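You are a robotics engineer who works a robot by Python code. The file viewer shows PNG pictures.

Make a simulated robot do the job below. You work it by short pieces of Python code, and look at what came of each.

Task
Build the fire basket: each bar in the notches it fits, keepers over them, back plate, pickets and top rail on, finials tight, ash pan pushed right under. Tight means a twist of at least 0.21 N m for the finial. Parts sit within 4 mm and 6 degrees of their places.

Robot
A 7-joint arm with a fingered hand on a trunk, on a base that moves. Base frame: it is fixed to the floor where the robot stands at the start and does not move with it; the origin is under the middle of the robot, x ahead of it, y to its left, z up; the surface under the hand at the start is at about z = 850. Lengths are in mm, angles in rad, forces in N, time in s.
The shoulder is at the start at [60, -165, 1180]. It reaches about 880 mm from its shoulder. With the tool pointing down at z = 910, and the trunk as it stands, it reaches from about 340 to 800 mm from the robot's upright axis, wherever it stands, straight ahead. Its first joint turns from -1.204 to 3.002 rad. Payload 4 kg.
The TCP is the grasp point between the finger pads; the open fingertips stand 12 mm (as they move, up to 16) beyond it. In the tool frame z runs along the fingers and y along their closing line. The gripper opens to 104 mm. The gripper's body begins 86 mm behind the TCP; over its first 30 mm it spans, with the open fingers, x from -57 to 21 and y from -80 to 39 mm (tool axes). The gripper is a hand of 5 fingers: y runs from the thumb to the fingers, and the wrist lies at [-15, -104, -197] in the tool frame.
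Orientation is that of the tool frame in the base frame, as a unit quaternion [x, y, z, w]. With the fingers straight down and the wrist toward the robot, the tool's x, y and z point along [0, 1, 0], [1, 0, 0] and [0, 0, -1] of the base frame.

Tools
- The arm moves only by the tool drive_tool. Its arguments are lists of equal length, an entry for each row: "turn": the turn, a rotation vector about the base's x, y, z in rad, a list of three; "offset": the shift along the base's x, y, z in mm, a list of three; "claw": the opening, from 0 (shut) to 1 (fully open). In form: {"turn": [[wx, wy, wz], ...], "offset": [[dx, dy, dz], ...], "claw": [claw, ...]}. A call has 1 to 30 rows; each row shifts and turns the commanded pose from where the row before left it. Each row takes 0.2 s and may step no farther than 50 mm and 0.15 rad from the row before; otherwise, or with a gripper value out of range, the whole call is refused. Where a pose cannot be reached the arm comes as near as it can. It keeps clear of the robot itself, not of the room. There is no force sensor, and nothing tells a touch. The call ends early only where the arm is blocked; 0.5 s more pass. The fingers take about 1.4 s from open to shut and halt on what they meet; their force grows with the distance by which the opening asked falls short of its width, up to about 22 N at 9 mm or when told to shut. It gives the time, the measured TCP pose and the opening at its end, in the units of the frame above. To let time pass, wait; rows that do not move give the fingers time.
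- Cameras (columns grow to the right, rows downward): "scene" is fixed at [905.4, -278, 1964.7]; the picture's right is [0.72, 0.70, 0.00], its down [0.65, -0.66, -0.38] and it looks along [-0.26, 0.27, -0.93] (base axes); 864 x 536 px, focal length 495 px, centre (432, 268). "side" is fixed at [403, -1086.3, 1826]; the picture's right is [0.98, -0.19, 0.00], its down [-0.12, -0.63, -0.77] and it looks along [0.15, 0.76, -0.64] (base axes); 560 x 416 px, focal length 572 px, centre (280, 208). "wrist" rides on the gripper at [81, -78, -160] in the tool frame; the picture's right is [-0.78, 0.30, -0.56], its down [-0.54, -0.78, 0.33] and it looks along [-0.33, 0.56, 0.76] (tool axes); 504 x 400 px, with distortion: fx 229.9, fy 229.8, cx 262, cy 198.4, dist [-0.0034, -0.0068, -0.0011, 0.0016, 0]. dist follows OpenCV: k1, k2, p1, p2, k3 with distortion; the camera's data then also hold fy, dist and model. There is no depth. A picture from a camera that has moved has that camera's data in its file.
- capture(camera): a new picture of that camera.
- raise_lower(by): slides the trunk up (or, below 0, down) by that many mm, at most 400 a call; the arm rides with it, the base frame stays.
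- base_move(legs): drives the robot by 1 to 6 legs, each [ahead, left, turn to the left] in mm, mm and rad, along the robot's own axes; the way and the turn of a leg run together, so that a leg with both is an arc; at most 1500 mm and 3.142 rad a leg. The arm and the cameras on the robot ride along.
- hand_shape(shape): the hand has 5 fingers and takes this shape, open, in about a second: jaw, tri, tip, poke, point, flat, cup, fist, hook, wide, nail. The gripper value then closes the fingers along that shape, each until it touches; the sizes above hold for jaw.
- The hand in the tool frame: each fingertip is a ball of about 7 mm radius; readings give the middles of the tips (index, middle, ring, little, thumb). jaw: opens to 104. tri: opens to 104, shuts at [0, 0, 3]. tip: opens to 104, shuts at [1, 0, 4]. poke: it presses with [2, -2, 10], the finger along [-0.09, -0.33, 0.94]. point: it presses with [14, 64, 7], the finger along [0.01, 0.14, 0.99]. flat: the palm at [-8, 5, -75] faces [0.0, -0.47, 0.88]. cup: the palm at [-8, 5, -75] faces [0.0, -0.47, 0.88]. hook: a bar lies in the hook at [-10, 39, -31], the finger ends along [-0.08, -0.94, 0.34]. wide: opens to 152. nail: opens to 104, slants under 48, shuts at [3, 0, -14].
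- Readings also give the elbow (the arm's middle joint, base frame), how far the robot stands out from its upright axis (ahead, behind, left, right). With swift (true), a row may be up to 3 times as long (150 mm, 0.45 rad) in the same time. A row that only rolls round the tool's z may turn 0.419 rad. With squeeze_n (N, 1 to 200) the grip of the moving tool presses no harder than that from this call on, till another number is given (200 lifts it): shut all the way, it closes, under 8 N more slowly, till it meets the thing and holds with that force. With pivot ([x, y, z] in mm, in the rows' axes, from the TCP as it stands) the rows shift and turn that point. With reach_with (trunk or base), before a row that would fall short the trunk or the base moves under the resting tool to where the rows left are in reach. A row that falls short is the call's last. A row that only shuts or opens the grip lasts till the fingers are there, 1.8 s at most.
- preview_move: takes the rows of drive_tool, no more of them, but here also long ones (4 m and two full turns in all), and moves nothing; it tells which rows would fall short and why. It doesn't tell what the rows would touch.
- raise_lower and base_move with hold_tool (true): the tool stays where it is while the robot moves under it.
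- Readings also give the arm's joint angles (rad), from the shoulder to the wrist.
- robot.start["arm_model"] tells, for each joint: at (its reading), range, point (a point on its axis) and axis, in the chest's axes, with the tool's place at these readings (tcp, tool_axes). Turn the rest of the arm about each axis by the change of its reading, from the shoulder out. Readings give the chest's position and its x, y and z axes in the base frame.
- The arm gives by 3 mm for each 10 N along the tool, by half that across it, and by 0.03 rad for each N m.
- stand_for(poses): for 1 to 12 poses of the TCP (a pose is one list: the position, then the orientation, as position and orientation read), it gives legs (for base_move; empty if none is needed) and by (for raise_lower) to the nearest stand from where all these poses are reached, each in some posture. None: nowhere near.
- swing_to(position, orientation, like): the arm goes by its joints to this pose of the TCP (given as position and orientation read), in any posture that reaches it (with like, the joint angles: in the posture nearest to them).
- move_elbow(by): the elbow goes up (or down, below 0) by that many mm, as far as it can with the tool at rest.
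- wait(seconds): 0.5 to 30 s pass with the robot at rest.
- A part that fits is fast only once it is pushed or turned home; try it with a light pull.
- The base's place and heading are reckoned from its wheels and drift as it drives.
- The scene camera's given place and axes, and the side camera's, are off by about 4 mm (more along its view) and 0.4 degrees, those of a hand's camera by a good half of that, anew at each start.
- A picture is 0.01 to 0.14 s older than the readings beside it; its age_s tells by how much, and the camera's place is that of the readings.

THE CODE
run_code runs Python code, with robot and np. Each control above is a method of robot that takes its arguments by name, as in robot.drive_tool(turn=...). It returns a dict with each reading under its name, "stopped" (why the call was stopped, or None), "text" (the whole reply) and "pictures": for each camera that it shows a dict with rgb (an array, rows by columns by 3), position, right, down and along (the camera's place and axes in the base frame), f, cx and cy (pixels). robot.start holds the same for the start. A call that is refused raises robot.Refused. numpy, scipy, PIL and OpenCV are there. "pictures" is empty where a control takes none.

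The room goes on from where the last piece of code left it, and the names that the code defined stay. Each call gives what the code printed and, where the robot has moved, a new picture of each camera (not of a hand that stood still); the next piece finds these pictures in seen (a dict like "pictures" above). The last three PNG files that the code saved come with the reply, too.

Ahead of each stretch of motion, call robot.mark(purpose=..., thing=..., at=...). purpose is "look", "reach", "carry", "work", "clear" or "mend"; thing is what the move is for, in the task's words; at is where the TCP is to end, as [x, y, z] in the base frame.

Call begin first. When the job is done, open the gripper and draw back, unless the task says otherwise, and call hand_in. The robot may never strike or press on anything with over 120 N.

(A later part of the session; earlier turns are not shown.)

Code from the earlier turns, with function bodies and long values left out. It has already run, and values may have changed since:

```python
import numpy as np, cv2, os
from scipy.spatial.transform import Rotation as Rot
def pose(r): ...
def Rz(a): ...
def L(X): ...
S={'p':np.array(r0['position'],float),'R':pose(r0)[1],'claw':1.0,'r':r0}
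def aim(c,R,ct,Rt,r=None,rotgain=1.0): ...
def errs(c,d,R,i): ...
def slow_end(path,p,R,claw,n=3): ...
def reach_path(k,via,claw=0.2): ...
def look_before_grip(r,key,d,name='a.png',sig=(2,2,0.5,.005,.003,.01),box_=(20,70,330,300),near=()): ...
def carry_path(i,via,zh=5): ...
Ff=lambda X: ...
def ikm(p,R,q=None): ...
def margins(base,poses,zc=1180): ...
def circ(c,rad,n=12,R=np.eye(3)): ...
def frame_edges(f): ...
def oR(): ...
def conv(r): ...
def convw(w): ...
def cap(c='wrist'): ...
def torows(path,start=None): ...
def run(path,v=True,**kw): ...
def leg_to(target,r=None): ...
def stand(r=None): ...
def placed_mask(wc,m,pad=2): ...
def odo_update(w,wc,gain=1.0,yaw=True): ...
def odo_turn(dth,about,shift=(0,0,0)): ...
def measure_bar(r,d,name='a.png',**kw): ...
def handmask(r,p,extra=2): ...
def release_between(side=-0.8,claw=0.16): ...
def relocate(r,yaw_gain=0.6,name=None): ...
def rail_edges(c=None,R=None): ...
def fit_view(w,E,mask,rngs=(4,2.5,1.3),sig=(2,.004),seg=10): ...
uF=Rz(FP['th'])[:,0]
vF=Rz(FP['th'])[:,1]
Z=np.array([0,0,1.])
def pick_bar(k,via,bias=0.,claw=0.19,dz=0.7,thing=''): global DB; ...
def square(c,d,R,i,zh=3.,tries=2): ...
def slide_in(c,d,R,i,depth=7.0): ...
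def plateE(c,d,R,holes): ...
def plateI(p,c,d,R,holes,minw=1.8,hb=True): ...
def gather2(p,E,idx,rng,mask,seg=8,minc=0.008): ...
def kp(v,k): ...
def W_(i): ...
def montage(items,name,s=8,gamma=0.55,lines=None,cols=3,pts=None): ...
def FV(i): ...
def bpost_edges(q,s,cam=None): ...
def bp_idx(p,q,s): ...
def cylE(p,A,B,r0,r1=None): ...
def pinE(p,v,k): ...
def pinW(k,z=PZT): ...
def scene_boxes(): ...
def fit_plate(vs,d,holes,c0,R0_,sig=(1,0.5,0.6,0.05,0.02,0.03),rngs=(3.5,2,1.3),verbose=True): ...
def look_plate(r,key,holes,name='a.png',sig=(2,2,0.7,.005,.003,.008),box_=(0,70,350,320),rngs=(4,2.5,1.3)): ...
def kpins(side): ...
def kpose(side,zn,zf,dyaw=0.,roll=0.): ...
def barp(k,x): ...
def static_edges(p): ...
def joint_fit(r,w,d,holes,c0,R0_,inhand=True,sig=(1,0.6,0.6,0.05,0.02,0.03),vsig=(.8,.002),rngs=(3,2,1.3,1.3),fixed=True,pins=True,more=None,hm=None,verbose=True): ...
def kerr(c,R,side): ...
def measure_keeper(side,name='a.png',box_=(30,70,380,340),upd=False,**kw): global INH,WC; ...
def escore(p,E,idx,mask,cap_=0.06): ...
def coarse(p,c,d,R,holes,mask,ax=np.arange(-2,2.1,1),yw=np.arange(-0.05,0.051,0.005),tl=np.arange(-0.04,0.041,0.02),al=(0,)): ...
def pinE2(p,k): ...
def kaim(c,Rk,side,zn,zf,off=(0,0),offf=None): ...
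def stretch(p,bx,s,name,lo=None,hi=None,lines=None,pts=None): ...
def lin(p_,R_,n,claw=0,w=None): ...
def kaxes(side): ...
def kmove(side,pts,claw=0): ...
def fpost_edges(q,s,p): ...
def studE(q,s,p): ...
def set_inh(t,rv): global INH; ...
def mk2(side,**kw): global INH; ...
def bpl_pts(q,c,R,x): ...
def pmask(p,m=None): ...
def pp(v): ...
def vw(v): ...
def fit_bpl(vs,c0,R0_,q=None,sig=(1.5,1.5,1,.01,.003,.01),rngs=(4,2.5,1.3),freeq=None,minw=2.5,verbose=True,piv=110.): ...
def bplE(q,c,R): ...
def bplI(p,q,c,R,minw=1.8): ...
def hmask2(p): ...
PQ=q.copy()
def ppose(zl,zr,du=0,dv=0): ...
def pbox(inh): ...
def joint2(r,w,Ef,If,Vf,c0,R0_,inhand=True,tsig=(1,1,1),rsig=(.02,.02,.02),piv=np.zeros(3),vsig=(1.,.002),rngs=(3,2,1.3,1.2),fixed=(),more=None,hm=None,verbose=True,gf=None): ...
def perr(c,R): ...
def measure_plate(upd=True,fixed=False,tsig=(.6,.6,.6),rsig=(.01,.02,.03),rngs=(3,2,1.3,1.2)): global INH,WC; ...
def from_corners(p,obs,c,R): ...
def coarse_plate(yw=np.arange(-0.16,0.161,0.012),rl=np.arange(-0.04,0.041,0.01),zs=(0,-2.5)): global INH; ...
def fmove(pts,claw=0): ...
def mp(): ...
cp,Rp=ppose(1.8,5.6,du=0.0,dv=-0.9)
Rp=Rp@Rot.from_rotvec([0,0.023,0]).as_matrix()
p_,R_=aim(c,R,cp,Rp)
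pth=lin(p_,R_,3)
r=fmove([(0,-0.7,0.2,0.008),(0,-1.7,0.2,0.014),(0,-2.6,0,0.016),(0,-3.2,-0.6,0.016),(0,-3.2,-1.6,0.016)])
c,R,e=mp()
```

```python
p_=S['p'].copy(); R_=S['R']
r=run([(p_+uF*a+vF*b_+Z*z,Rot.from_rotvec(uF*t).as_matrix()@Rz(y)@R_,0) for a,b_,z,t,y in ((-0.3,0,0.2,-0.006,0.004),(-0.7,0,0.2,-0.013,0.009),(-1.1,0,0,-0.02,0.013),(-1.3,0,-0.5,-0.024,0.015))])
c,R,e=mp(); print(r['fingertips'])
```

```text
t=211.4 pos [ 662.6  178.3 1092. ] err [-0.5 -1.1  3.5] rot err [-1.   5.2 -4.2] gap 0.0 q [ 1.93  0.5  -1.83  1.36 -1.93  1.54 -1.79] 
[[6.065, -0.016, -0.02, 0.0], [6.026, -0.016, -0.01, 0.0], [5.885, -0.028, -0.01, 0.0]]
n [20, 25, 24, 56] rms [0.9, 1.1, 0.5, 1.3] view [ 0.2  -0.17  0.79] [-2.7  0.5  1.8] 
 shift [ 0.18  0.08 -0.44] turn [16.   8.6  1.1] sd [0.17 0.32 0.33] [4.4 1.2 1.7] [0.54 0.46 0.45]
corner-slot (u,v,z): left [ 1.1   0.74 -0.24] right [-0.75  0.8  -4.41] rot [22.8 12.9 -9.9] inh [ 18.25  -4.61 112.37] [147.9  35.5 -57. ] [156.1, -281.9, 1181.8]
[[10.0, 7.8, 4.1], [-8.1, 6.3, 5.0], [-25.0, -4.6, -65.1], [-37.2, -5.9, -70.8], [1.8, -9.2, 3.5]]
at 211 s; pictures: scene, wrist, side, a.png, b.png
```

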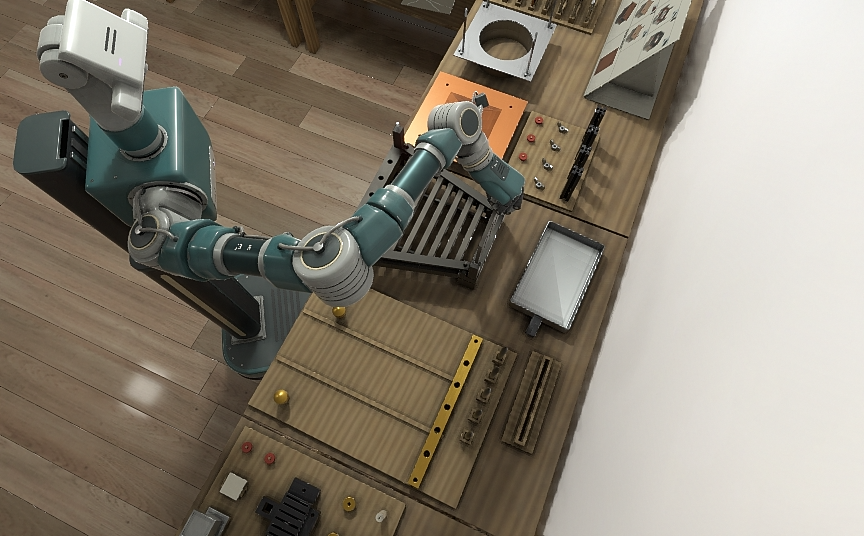

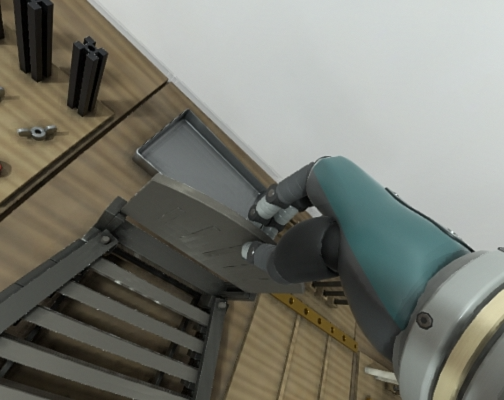

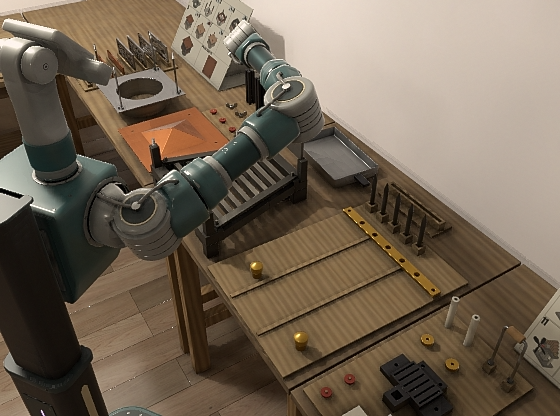

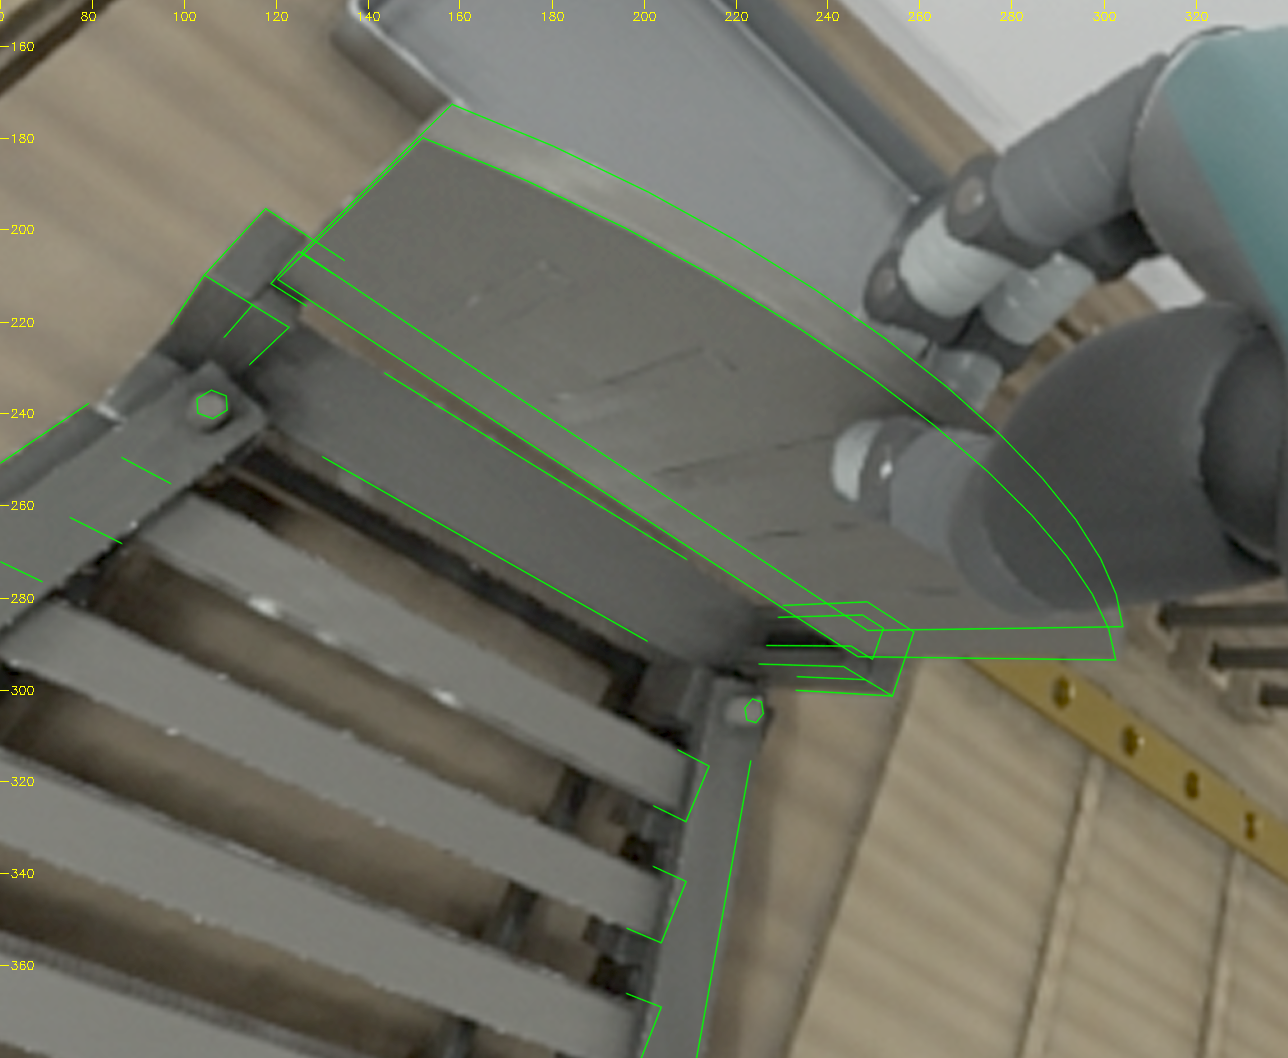

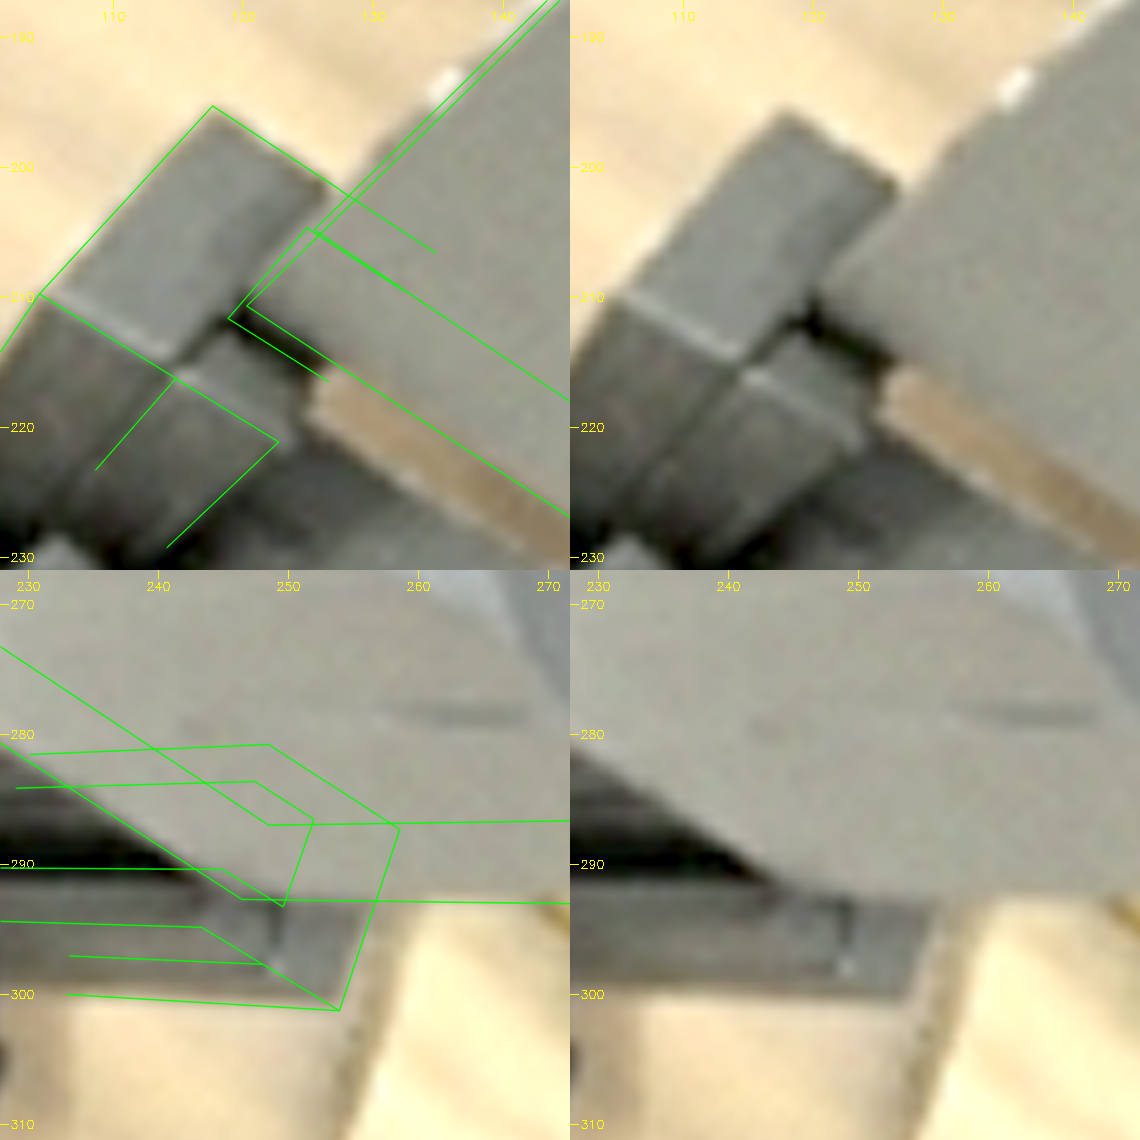

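```python
r=fmove([(-0.2,0,0.6,0.003),(-0.4,0,1.2,0.006),(-0.6,0,1.7,0.009),(-0.7,0,2.0,0.011)])
c,R,e=mp(); print(r['fingertips'])
```

```text
t=212.3 pos [ 662.2  178.7 1092.5] err [-0.2 -0.5  2. ] rot err [ 0.3  4.6 -6.2] gap 0.0 q [ 1.93  0.51 -1.83  1.37 -1.93  1.54 -1.8 ] 
[[6.851, -0.004, 0.0, 0.0], [6.748, -0.016, 0.0, 0.0], [6.409, -0.004, -0.01, 0.0]]
n [21, 25, 24, 56] rms [1.1, 1.2, 0.5, 0.8] view [ 0.16 -0.32  0.77] [-1.9 -0.   0.9] 
 shift [-0.02  0.12 -0.09] turn [-3.3 -2.3 -6.4] sd [0.17 0.23 0.32] [3.5 1.2 1.4] [0.54 0.47 0.47]
corner-slot (u,v,z): left [ 0.91  1.29 -0.17] right [-1.1   1.34 -3.96] rot [ 20.8  11.3 -10.9] inh [ 18.04  -4.4  112.5 ] [144.4  34.  -67.5] [156.1, -281.5, 1181.8]
[[10.0, 7.8, 4.1], [-8.1, 6.3, 5.0], [-25.0, -4.6, -65.1], [-37.2, -5.9, -70.8], [1.8, -9.2, 3.5]]
at 212 s; pictures: scene, wrist, side, a.png, b.png
```

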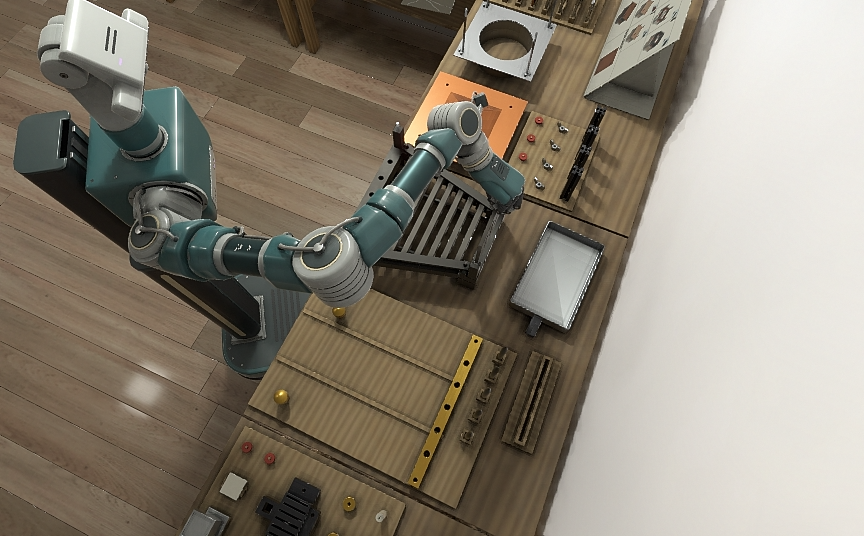

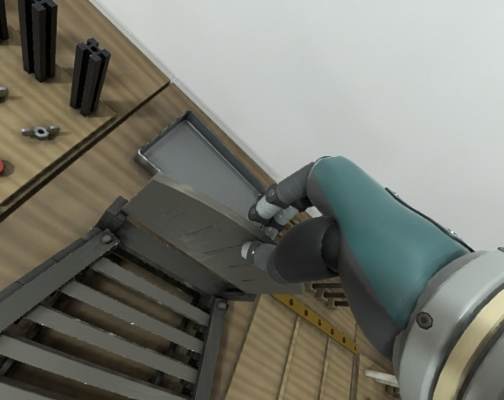

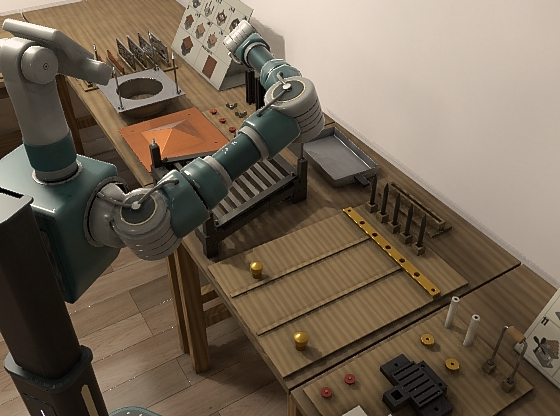

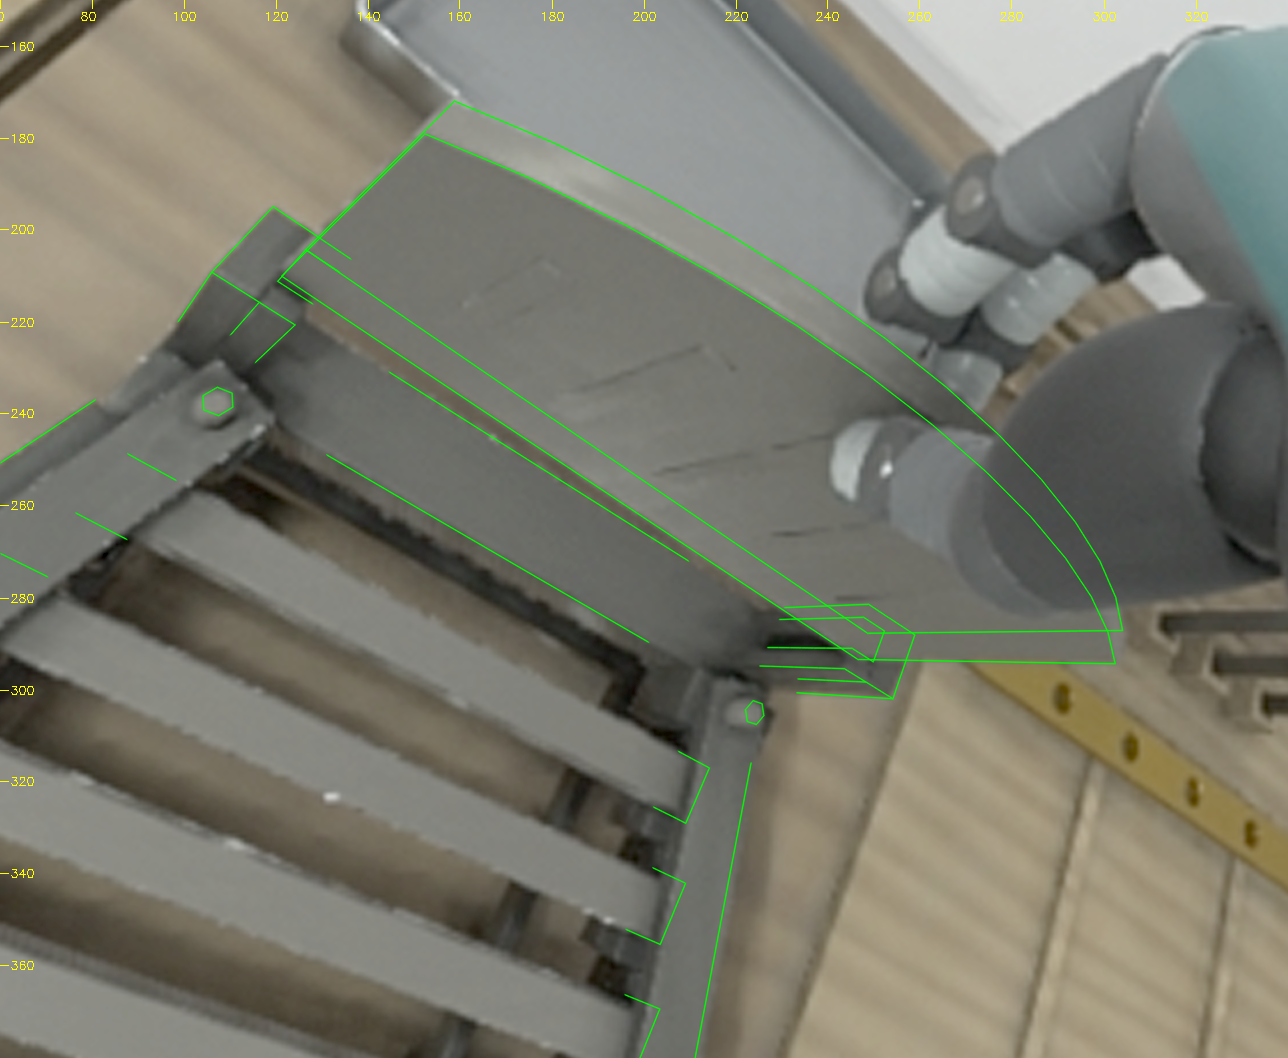

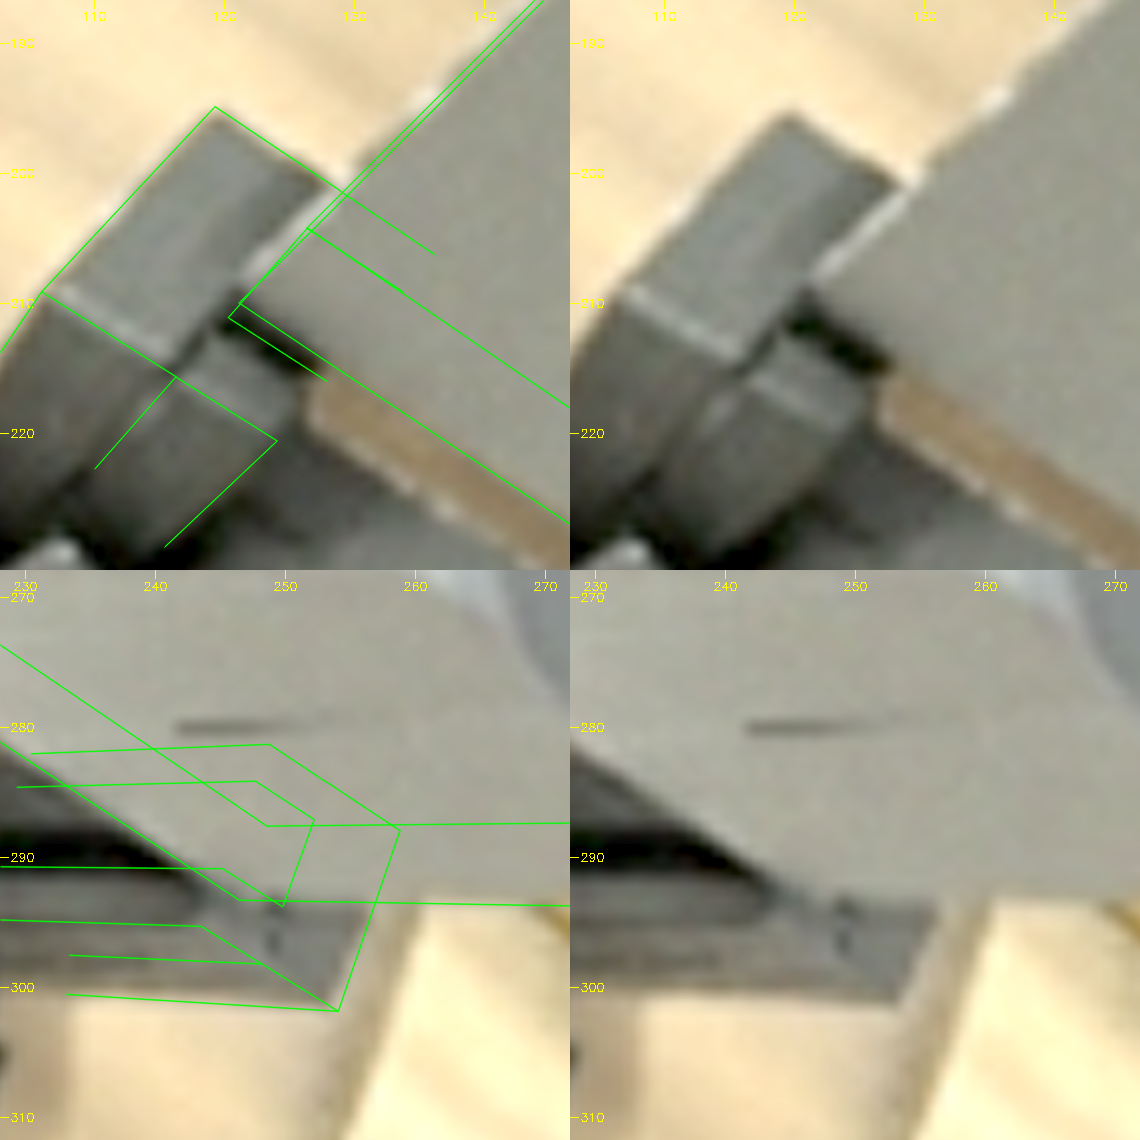

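```python
def pivot_move(piv,rv,dp,n,claw=0):
    p_=S['p'].copy(); R_=S['R']; out=[]
    for k in range(n):
        t=(1-np.cos(np.pi*(k+1)/n))/2; Rr=Rot.from_rotvec(np.array(rv)*t).as_matrix()
        out.append((piv+Rr@(p_-piv)+np.array(dp)*t,Rr@R_,claw))
    return out
piv=c+R@[0,-PQ[0]/2,0]
r=run(pivot_move(piv,uF*0.018,-1.0*vF,3))
c,R,e=mp(); print(r['fingertips'])
```

```text
t=213.1 pos [ 663.8  176.2 1093.2] err [ 0.3 -0.1  1.1] rot err [-5.8  1.1  2.4] gap 0.0 q [ 1.94  0.52 -1.83  1.39 -1.93  1.53 -1.8 ] 
[[5.592, 0.008, 0.01, 0.0], [5.275, 0.02, 0.01, 0.0], [4.954, 0.02, 0.02, 0.0]]
n [20, 31, 24, 55] rms [0.8, 1.5, 0.6, 1.1] view [-0.13 -0.28  0.65] [-2.7 -0.3  1.2] 
 shift [-0.41 -0.39  0.45] turn [-29.1  -2.6 -14.1] sd [0.17 0.22 0.33] [3.5 1.3 1.5] [0.53 0.47 0.45]
corner-slot (u,v,z): left [-0.2  -4.02 -0.32] right [-1.64 -4.01 -0.68] rot [ 2.  16.6 -7.8] inh [ 14.66  -5.83 112.45] [115.3  42.6 -72.4] [156.4, -281.6, 1181.8]
[[10.0, 7.8, 4.1], [-8.5, 7.1, 4.0], [-25.0, -4.6, -65.1], [-37.2, -5.9, -70.8], [1.8, -9.2, 3.5]]
at 213 s; pictures: scene, wrist, side, a.png, b.png
```

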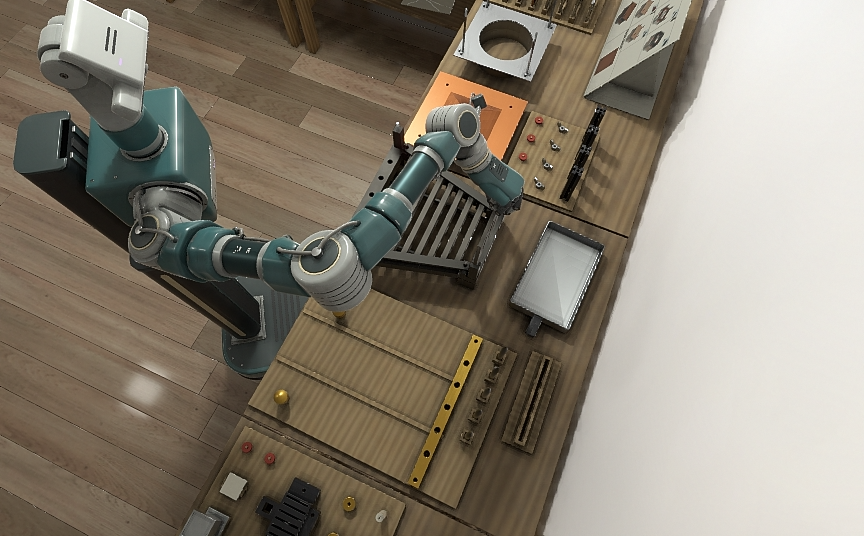

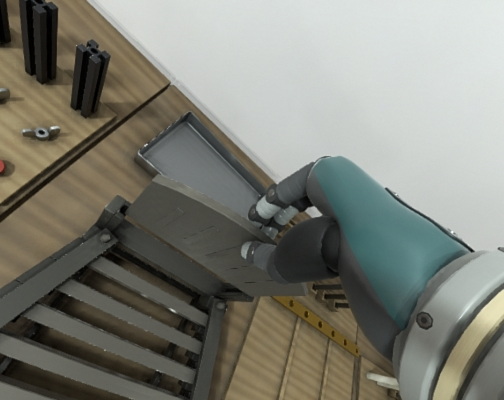

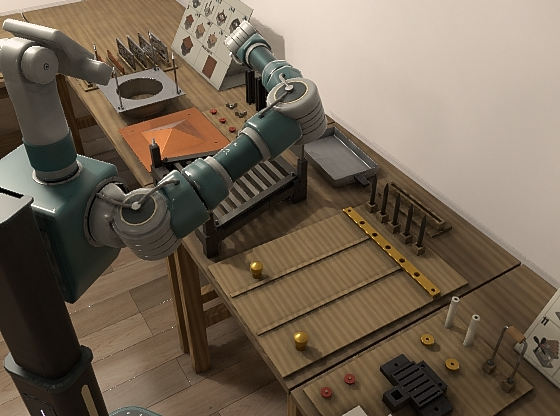

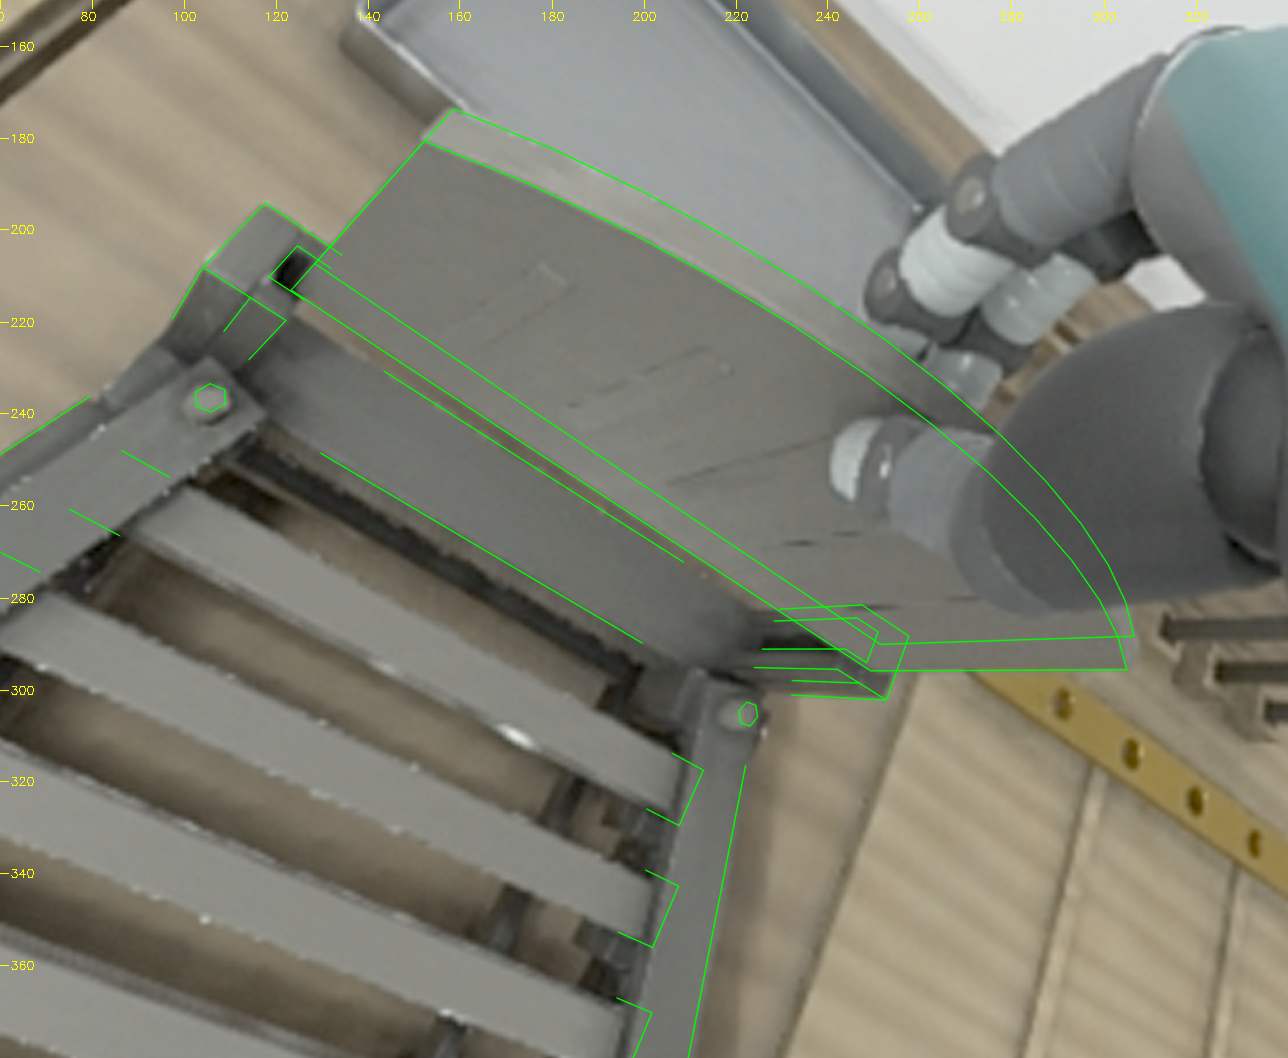

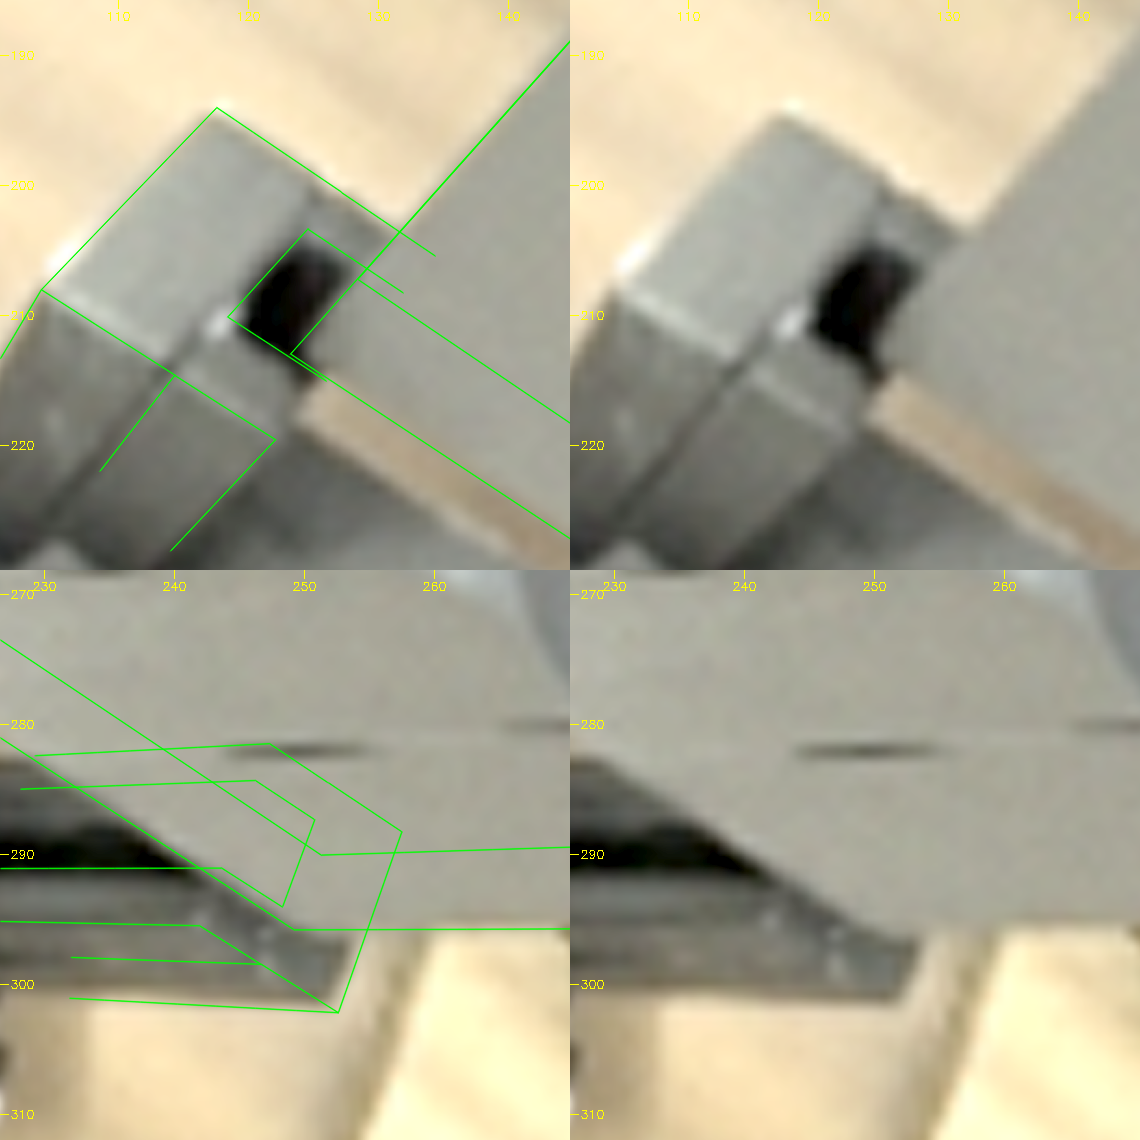

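```python
r=fmove([(0,0.7,-0.5,0.002),(0.1,1.9,-0.9,0.005),(0.2,3.2,-1.1,0.008),(0.2,4.2,-1.2,0.010)])
c,R,e=mp(); print(r['fingertips'])
```

```text
t=214.2 pos [ 662.4  179.2 1092.6] err [ 0.2 -1.1  1.7] rot err [-8.5  0.4 -7.7] gap 0.0 q [ 1.93  0.51 -1.82  1.38 -1.93  1.53 -1.8 ] 
[[6.508, 0.02, -0.01, 0.0], [6.214, 0.008, -0.01, 0.0], [6.166, 0.02, 0.0, 0.0]]
n [19, 28, 26, 58] rms [0.9, 1.4, 0.6, 1.1] view [-0.33 -0.93  0.3 ] [-1.6 -0.1  2.5] 
 shift [-0.45  0.56  0.03] turn [-10.   -3.1  -8.2] sd [0.17 0.24 0.33] [3.7 1.2 1.4] [0.52 0.47 0.43]
corner-slot (u,v,z): left [-0.27 -0.66 -1.74] right [ 0.58 -0.65 -0.12] rot [-8.9  3.4  4.6] inh [ 14.12  -4.9  112.51] [105.2  29.1 -61.2] [156.2, -281.3, 1181.8]
[[10.0, 7.8, 4.1], [-5.5, 6.8, 3.2], [-25.0, -4.6, -65.1], [-37.2, -5.9, -70.8], [2.6, -10.2, 4.4]]
at 214 s; pictures: scene, wrist, side, a.png, b.png
```

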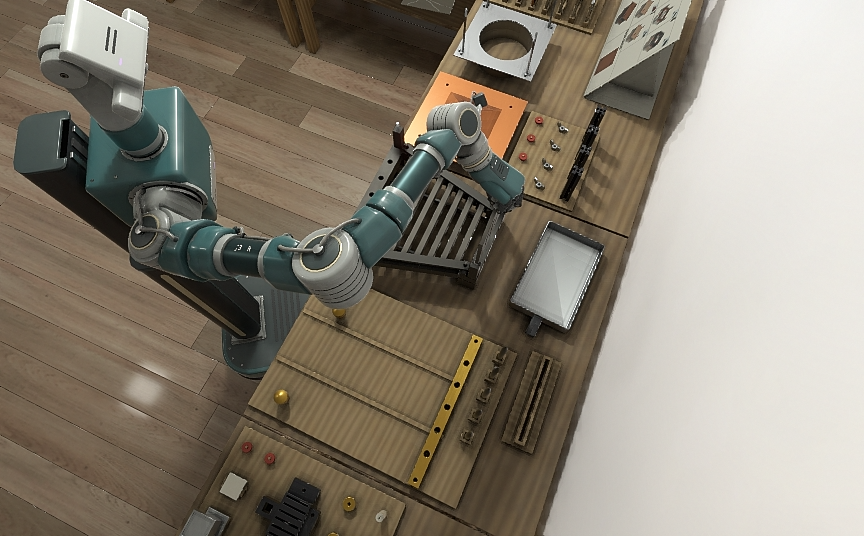

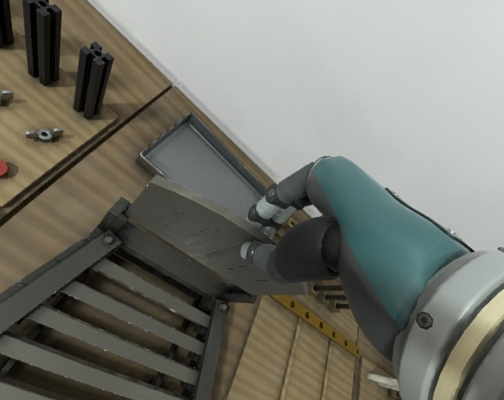

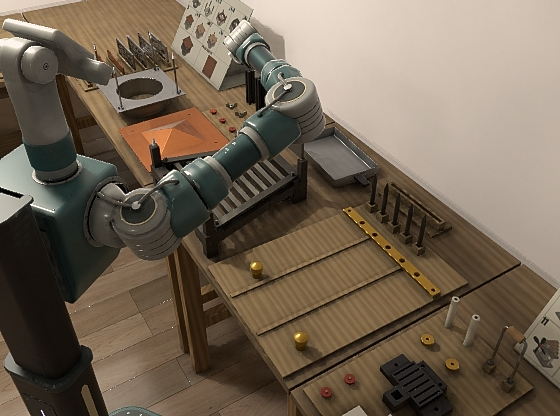

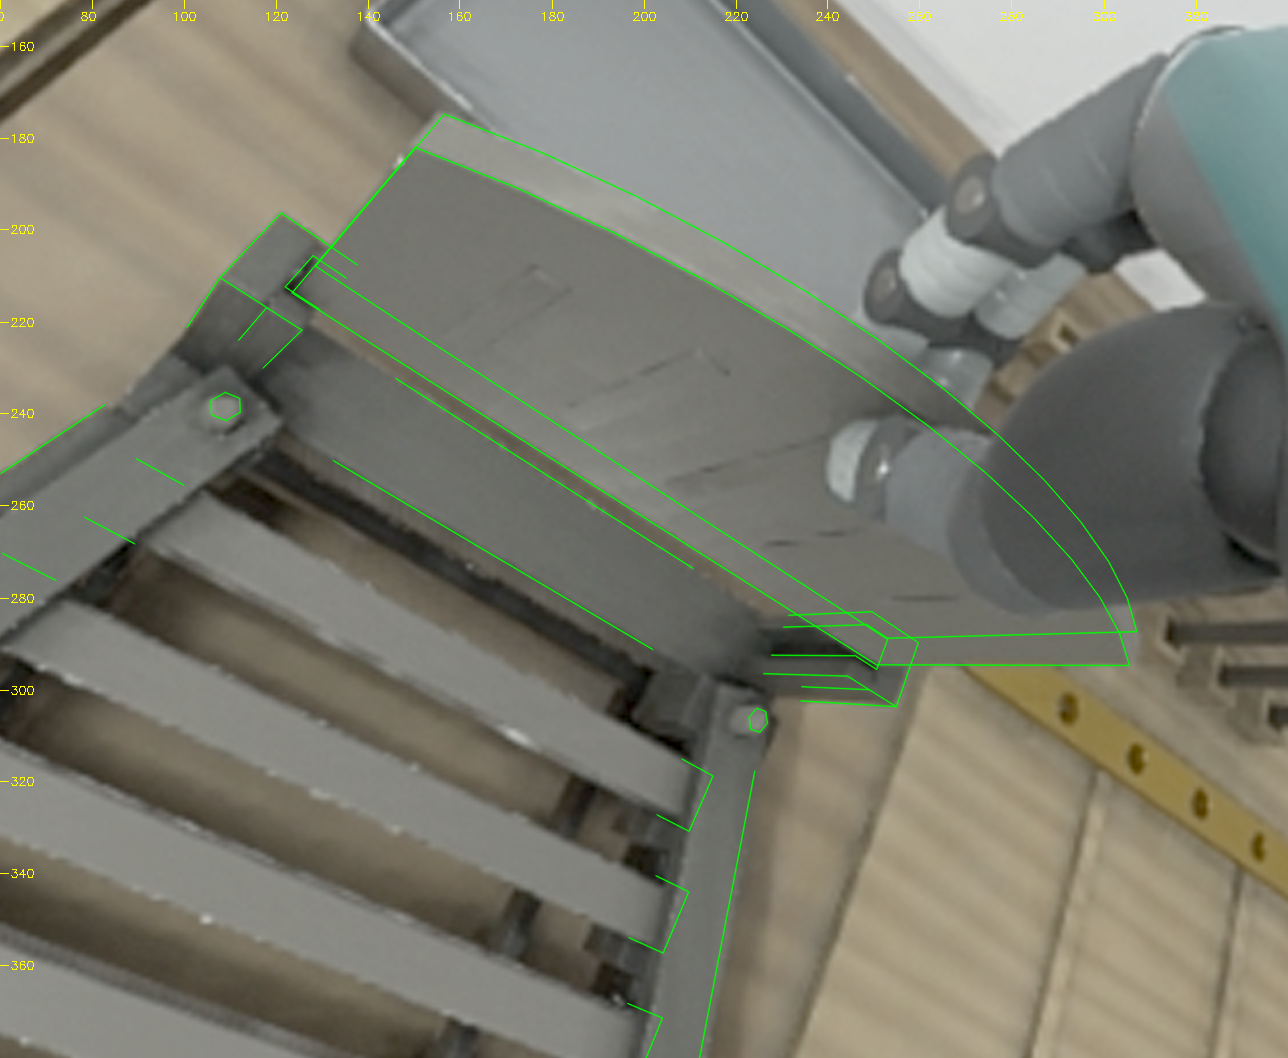

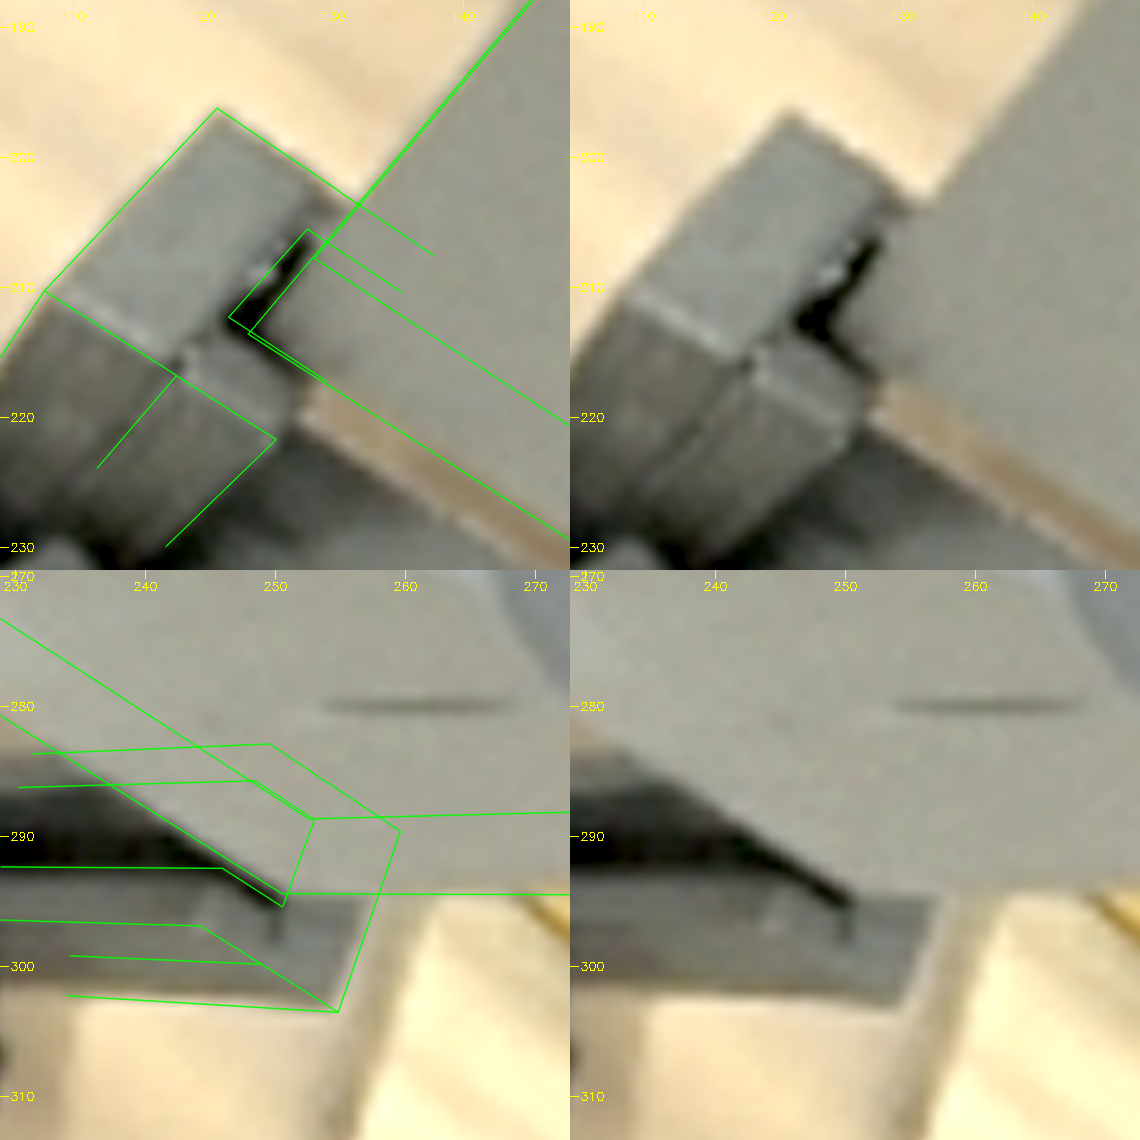

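```python
import inspect
c,R,e=mp()
print(pose(S['r'])[0], S['p'])
```

```text
[[6.921, -0.004, 0.0, 0.0], [6.649, 0.008, 0.0, 0.0], [6.194, -0.004, -0.01, 0.0]]
n [21, 28, 26, 58] rms [0.9, 1.4, 0.6, 1.0] view [-0.35 -0.96  0.38] [-1.9 -0.3  2.6] 
 shift [-0.    0.12 -0.01] turn [-1.8 -0.   3.6] sd [0.17 0.26 0.32] [3.8 1.2 1.5] [0.52 0.47 0.43]
corner-slot (u,v,z): left [-0.26 -0.73 -2.01] right [ 0.48 -0.72 -0.06] rot [-10.6   3.7   4. ] inh [ 14.05  -4.91 112.52] [103.4  29.2 -61.5] [156.2, -281.3, 1181.8]
[ 662.36987104  179.21810072 1092.6       ] [ 662.19663286  180.31388009 1090.87685321]
at 214 s; pictures: a.png, b.png
```

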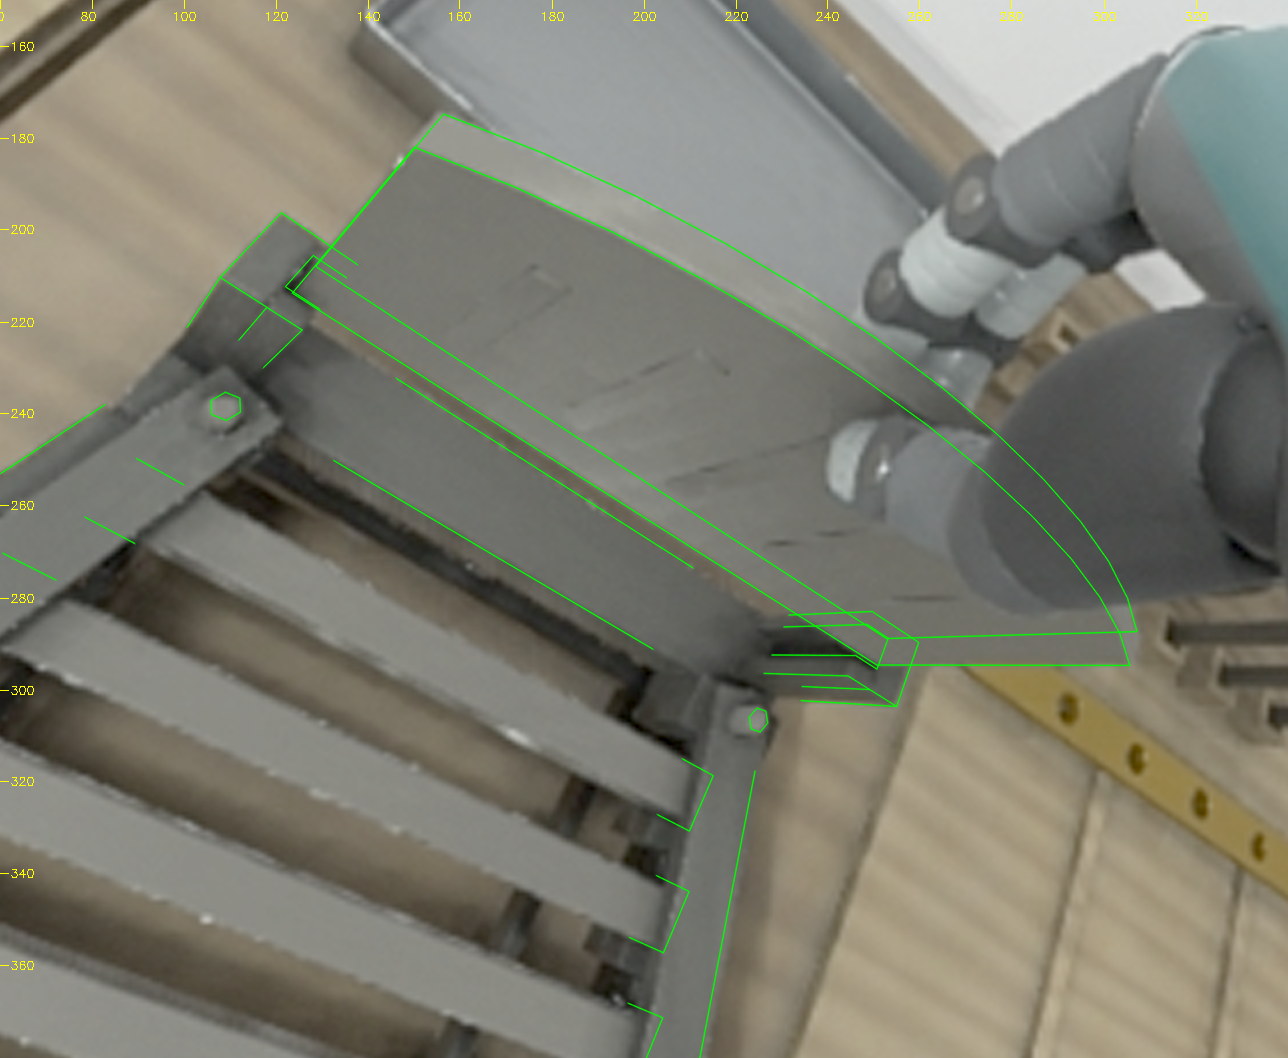

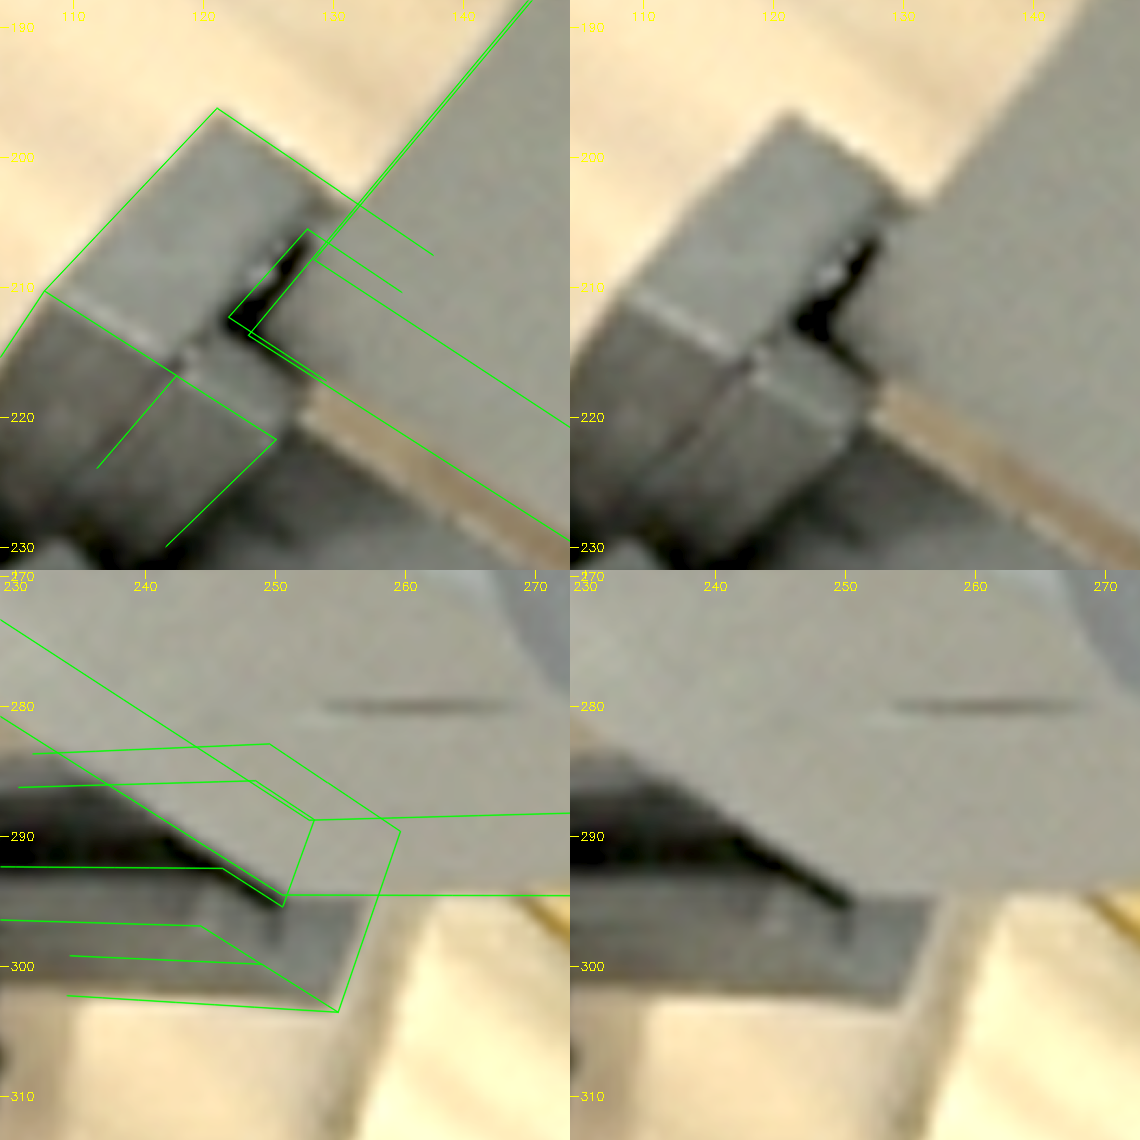

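```python
r=fmove([(-0.4,0.8,1.6,-0.005),(-1.0,1.1,1.4,-0.010),(-1.2,1.1,0.2,-0.010),(-0.9,1.1,-1.8,-0.008),(-0.7,1.1,-4.0,-0.006)])
c,R,e=mp()
```

```text
t=215.6 pos [ 660.6  180.8 1087.9] err [-0.6 -0.3  1. ] rot err [-6.9 -0.7 -2.7] gap 0.0 q [ 1.93  0.51 -1.83  1.38 -1.94  1.52 -1.79] 
[[5.854, 0.008, 0.01, 0.0], [5.601, -0.004, 0.01, 0.0], [5.363, 0.02, 0.01, 0.0]]
n [20, 27, 25, 56] rms [0.9, 1.3, 0.6, 1.0] view [-0.05 -0.07 -0.61] [-1.5 -0.3  0.3] 
 shift [-0.22 -0.15  0.28] turn [-36.4  -3.  -20. ] sd [0.17 0.26 0.33] [3.9 1.3 1.6] [0.53 0.46 0.46]
corner-slot (u,v,z): left [-0.46 -3.   -8.74] right [-1.82 -2.78  0.14] rot [-48.5   8.7  -7.7] inh [ 10.16  -6.13 112.54] [ 66.9  37.8 -72.4] [156.0, -281.3, 1181.8]
at 216 s; pictures: scene, wrist, side, a.png, b.png
```

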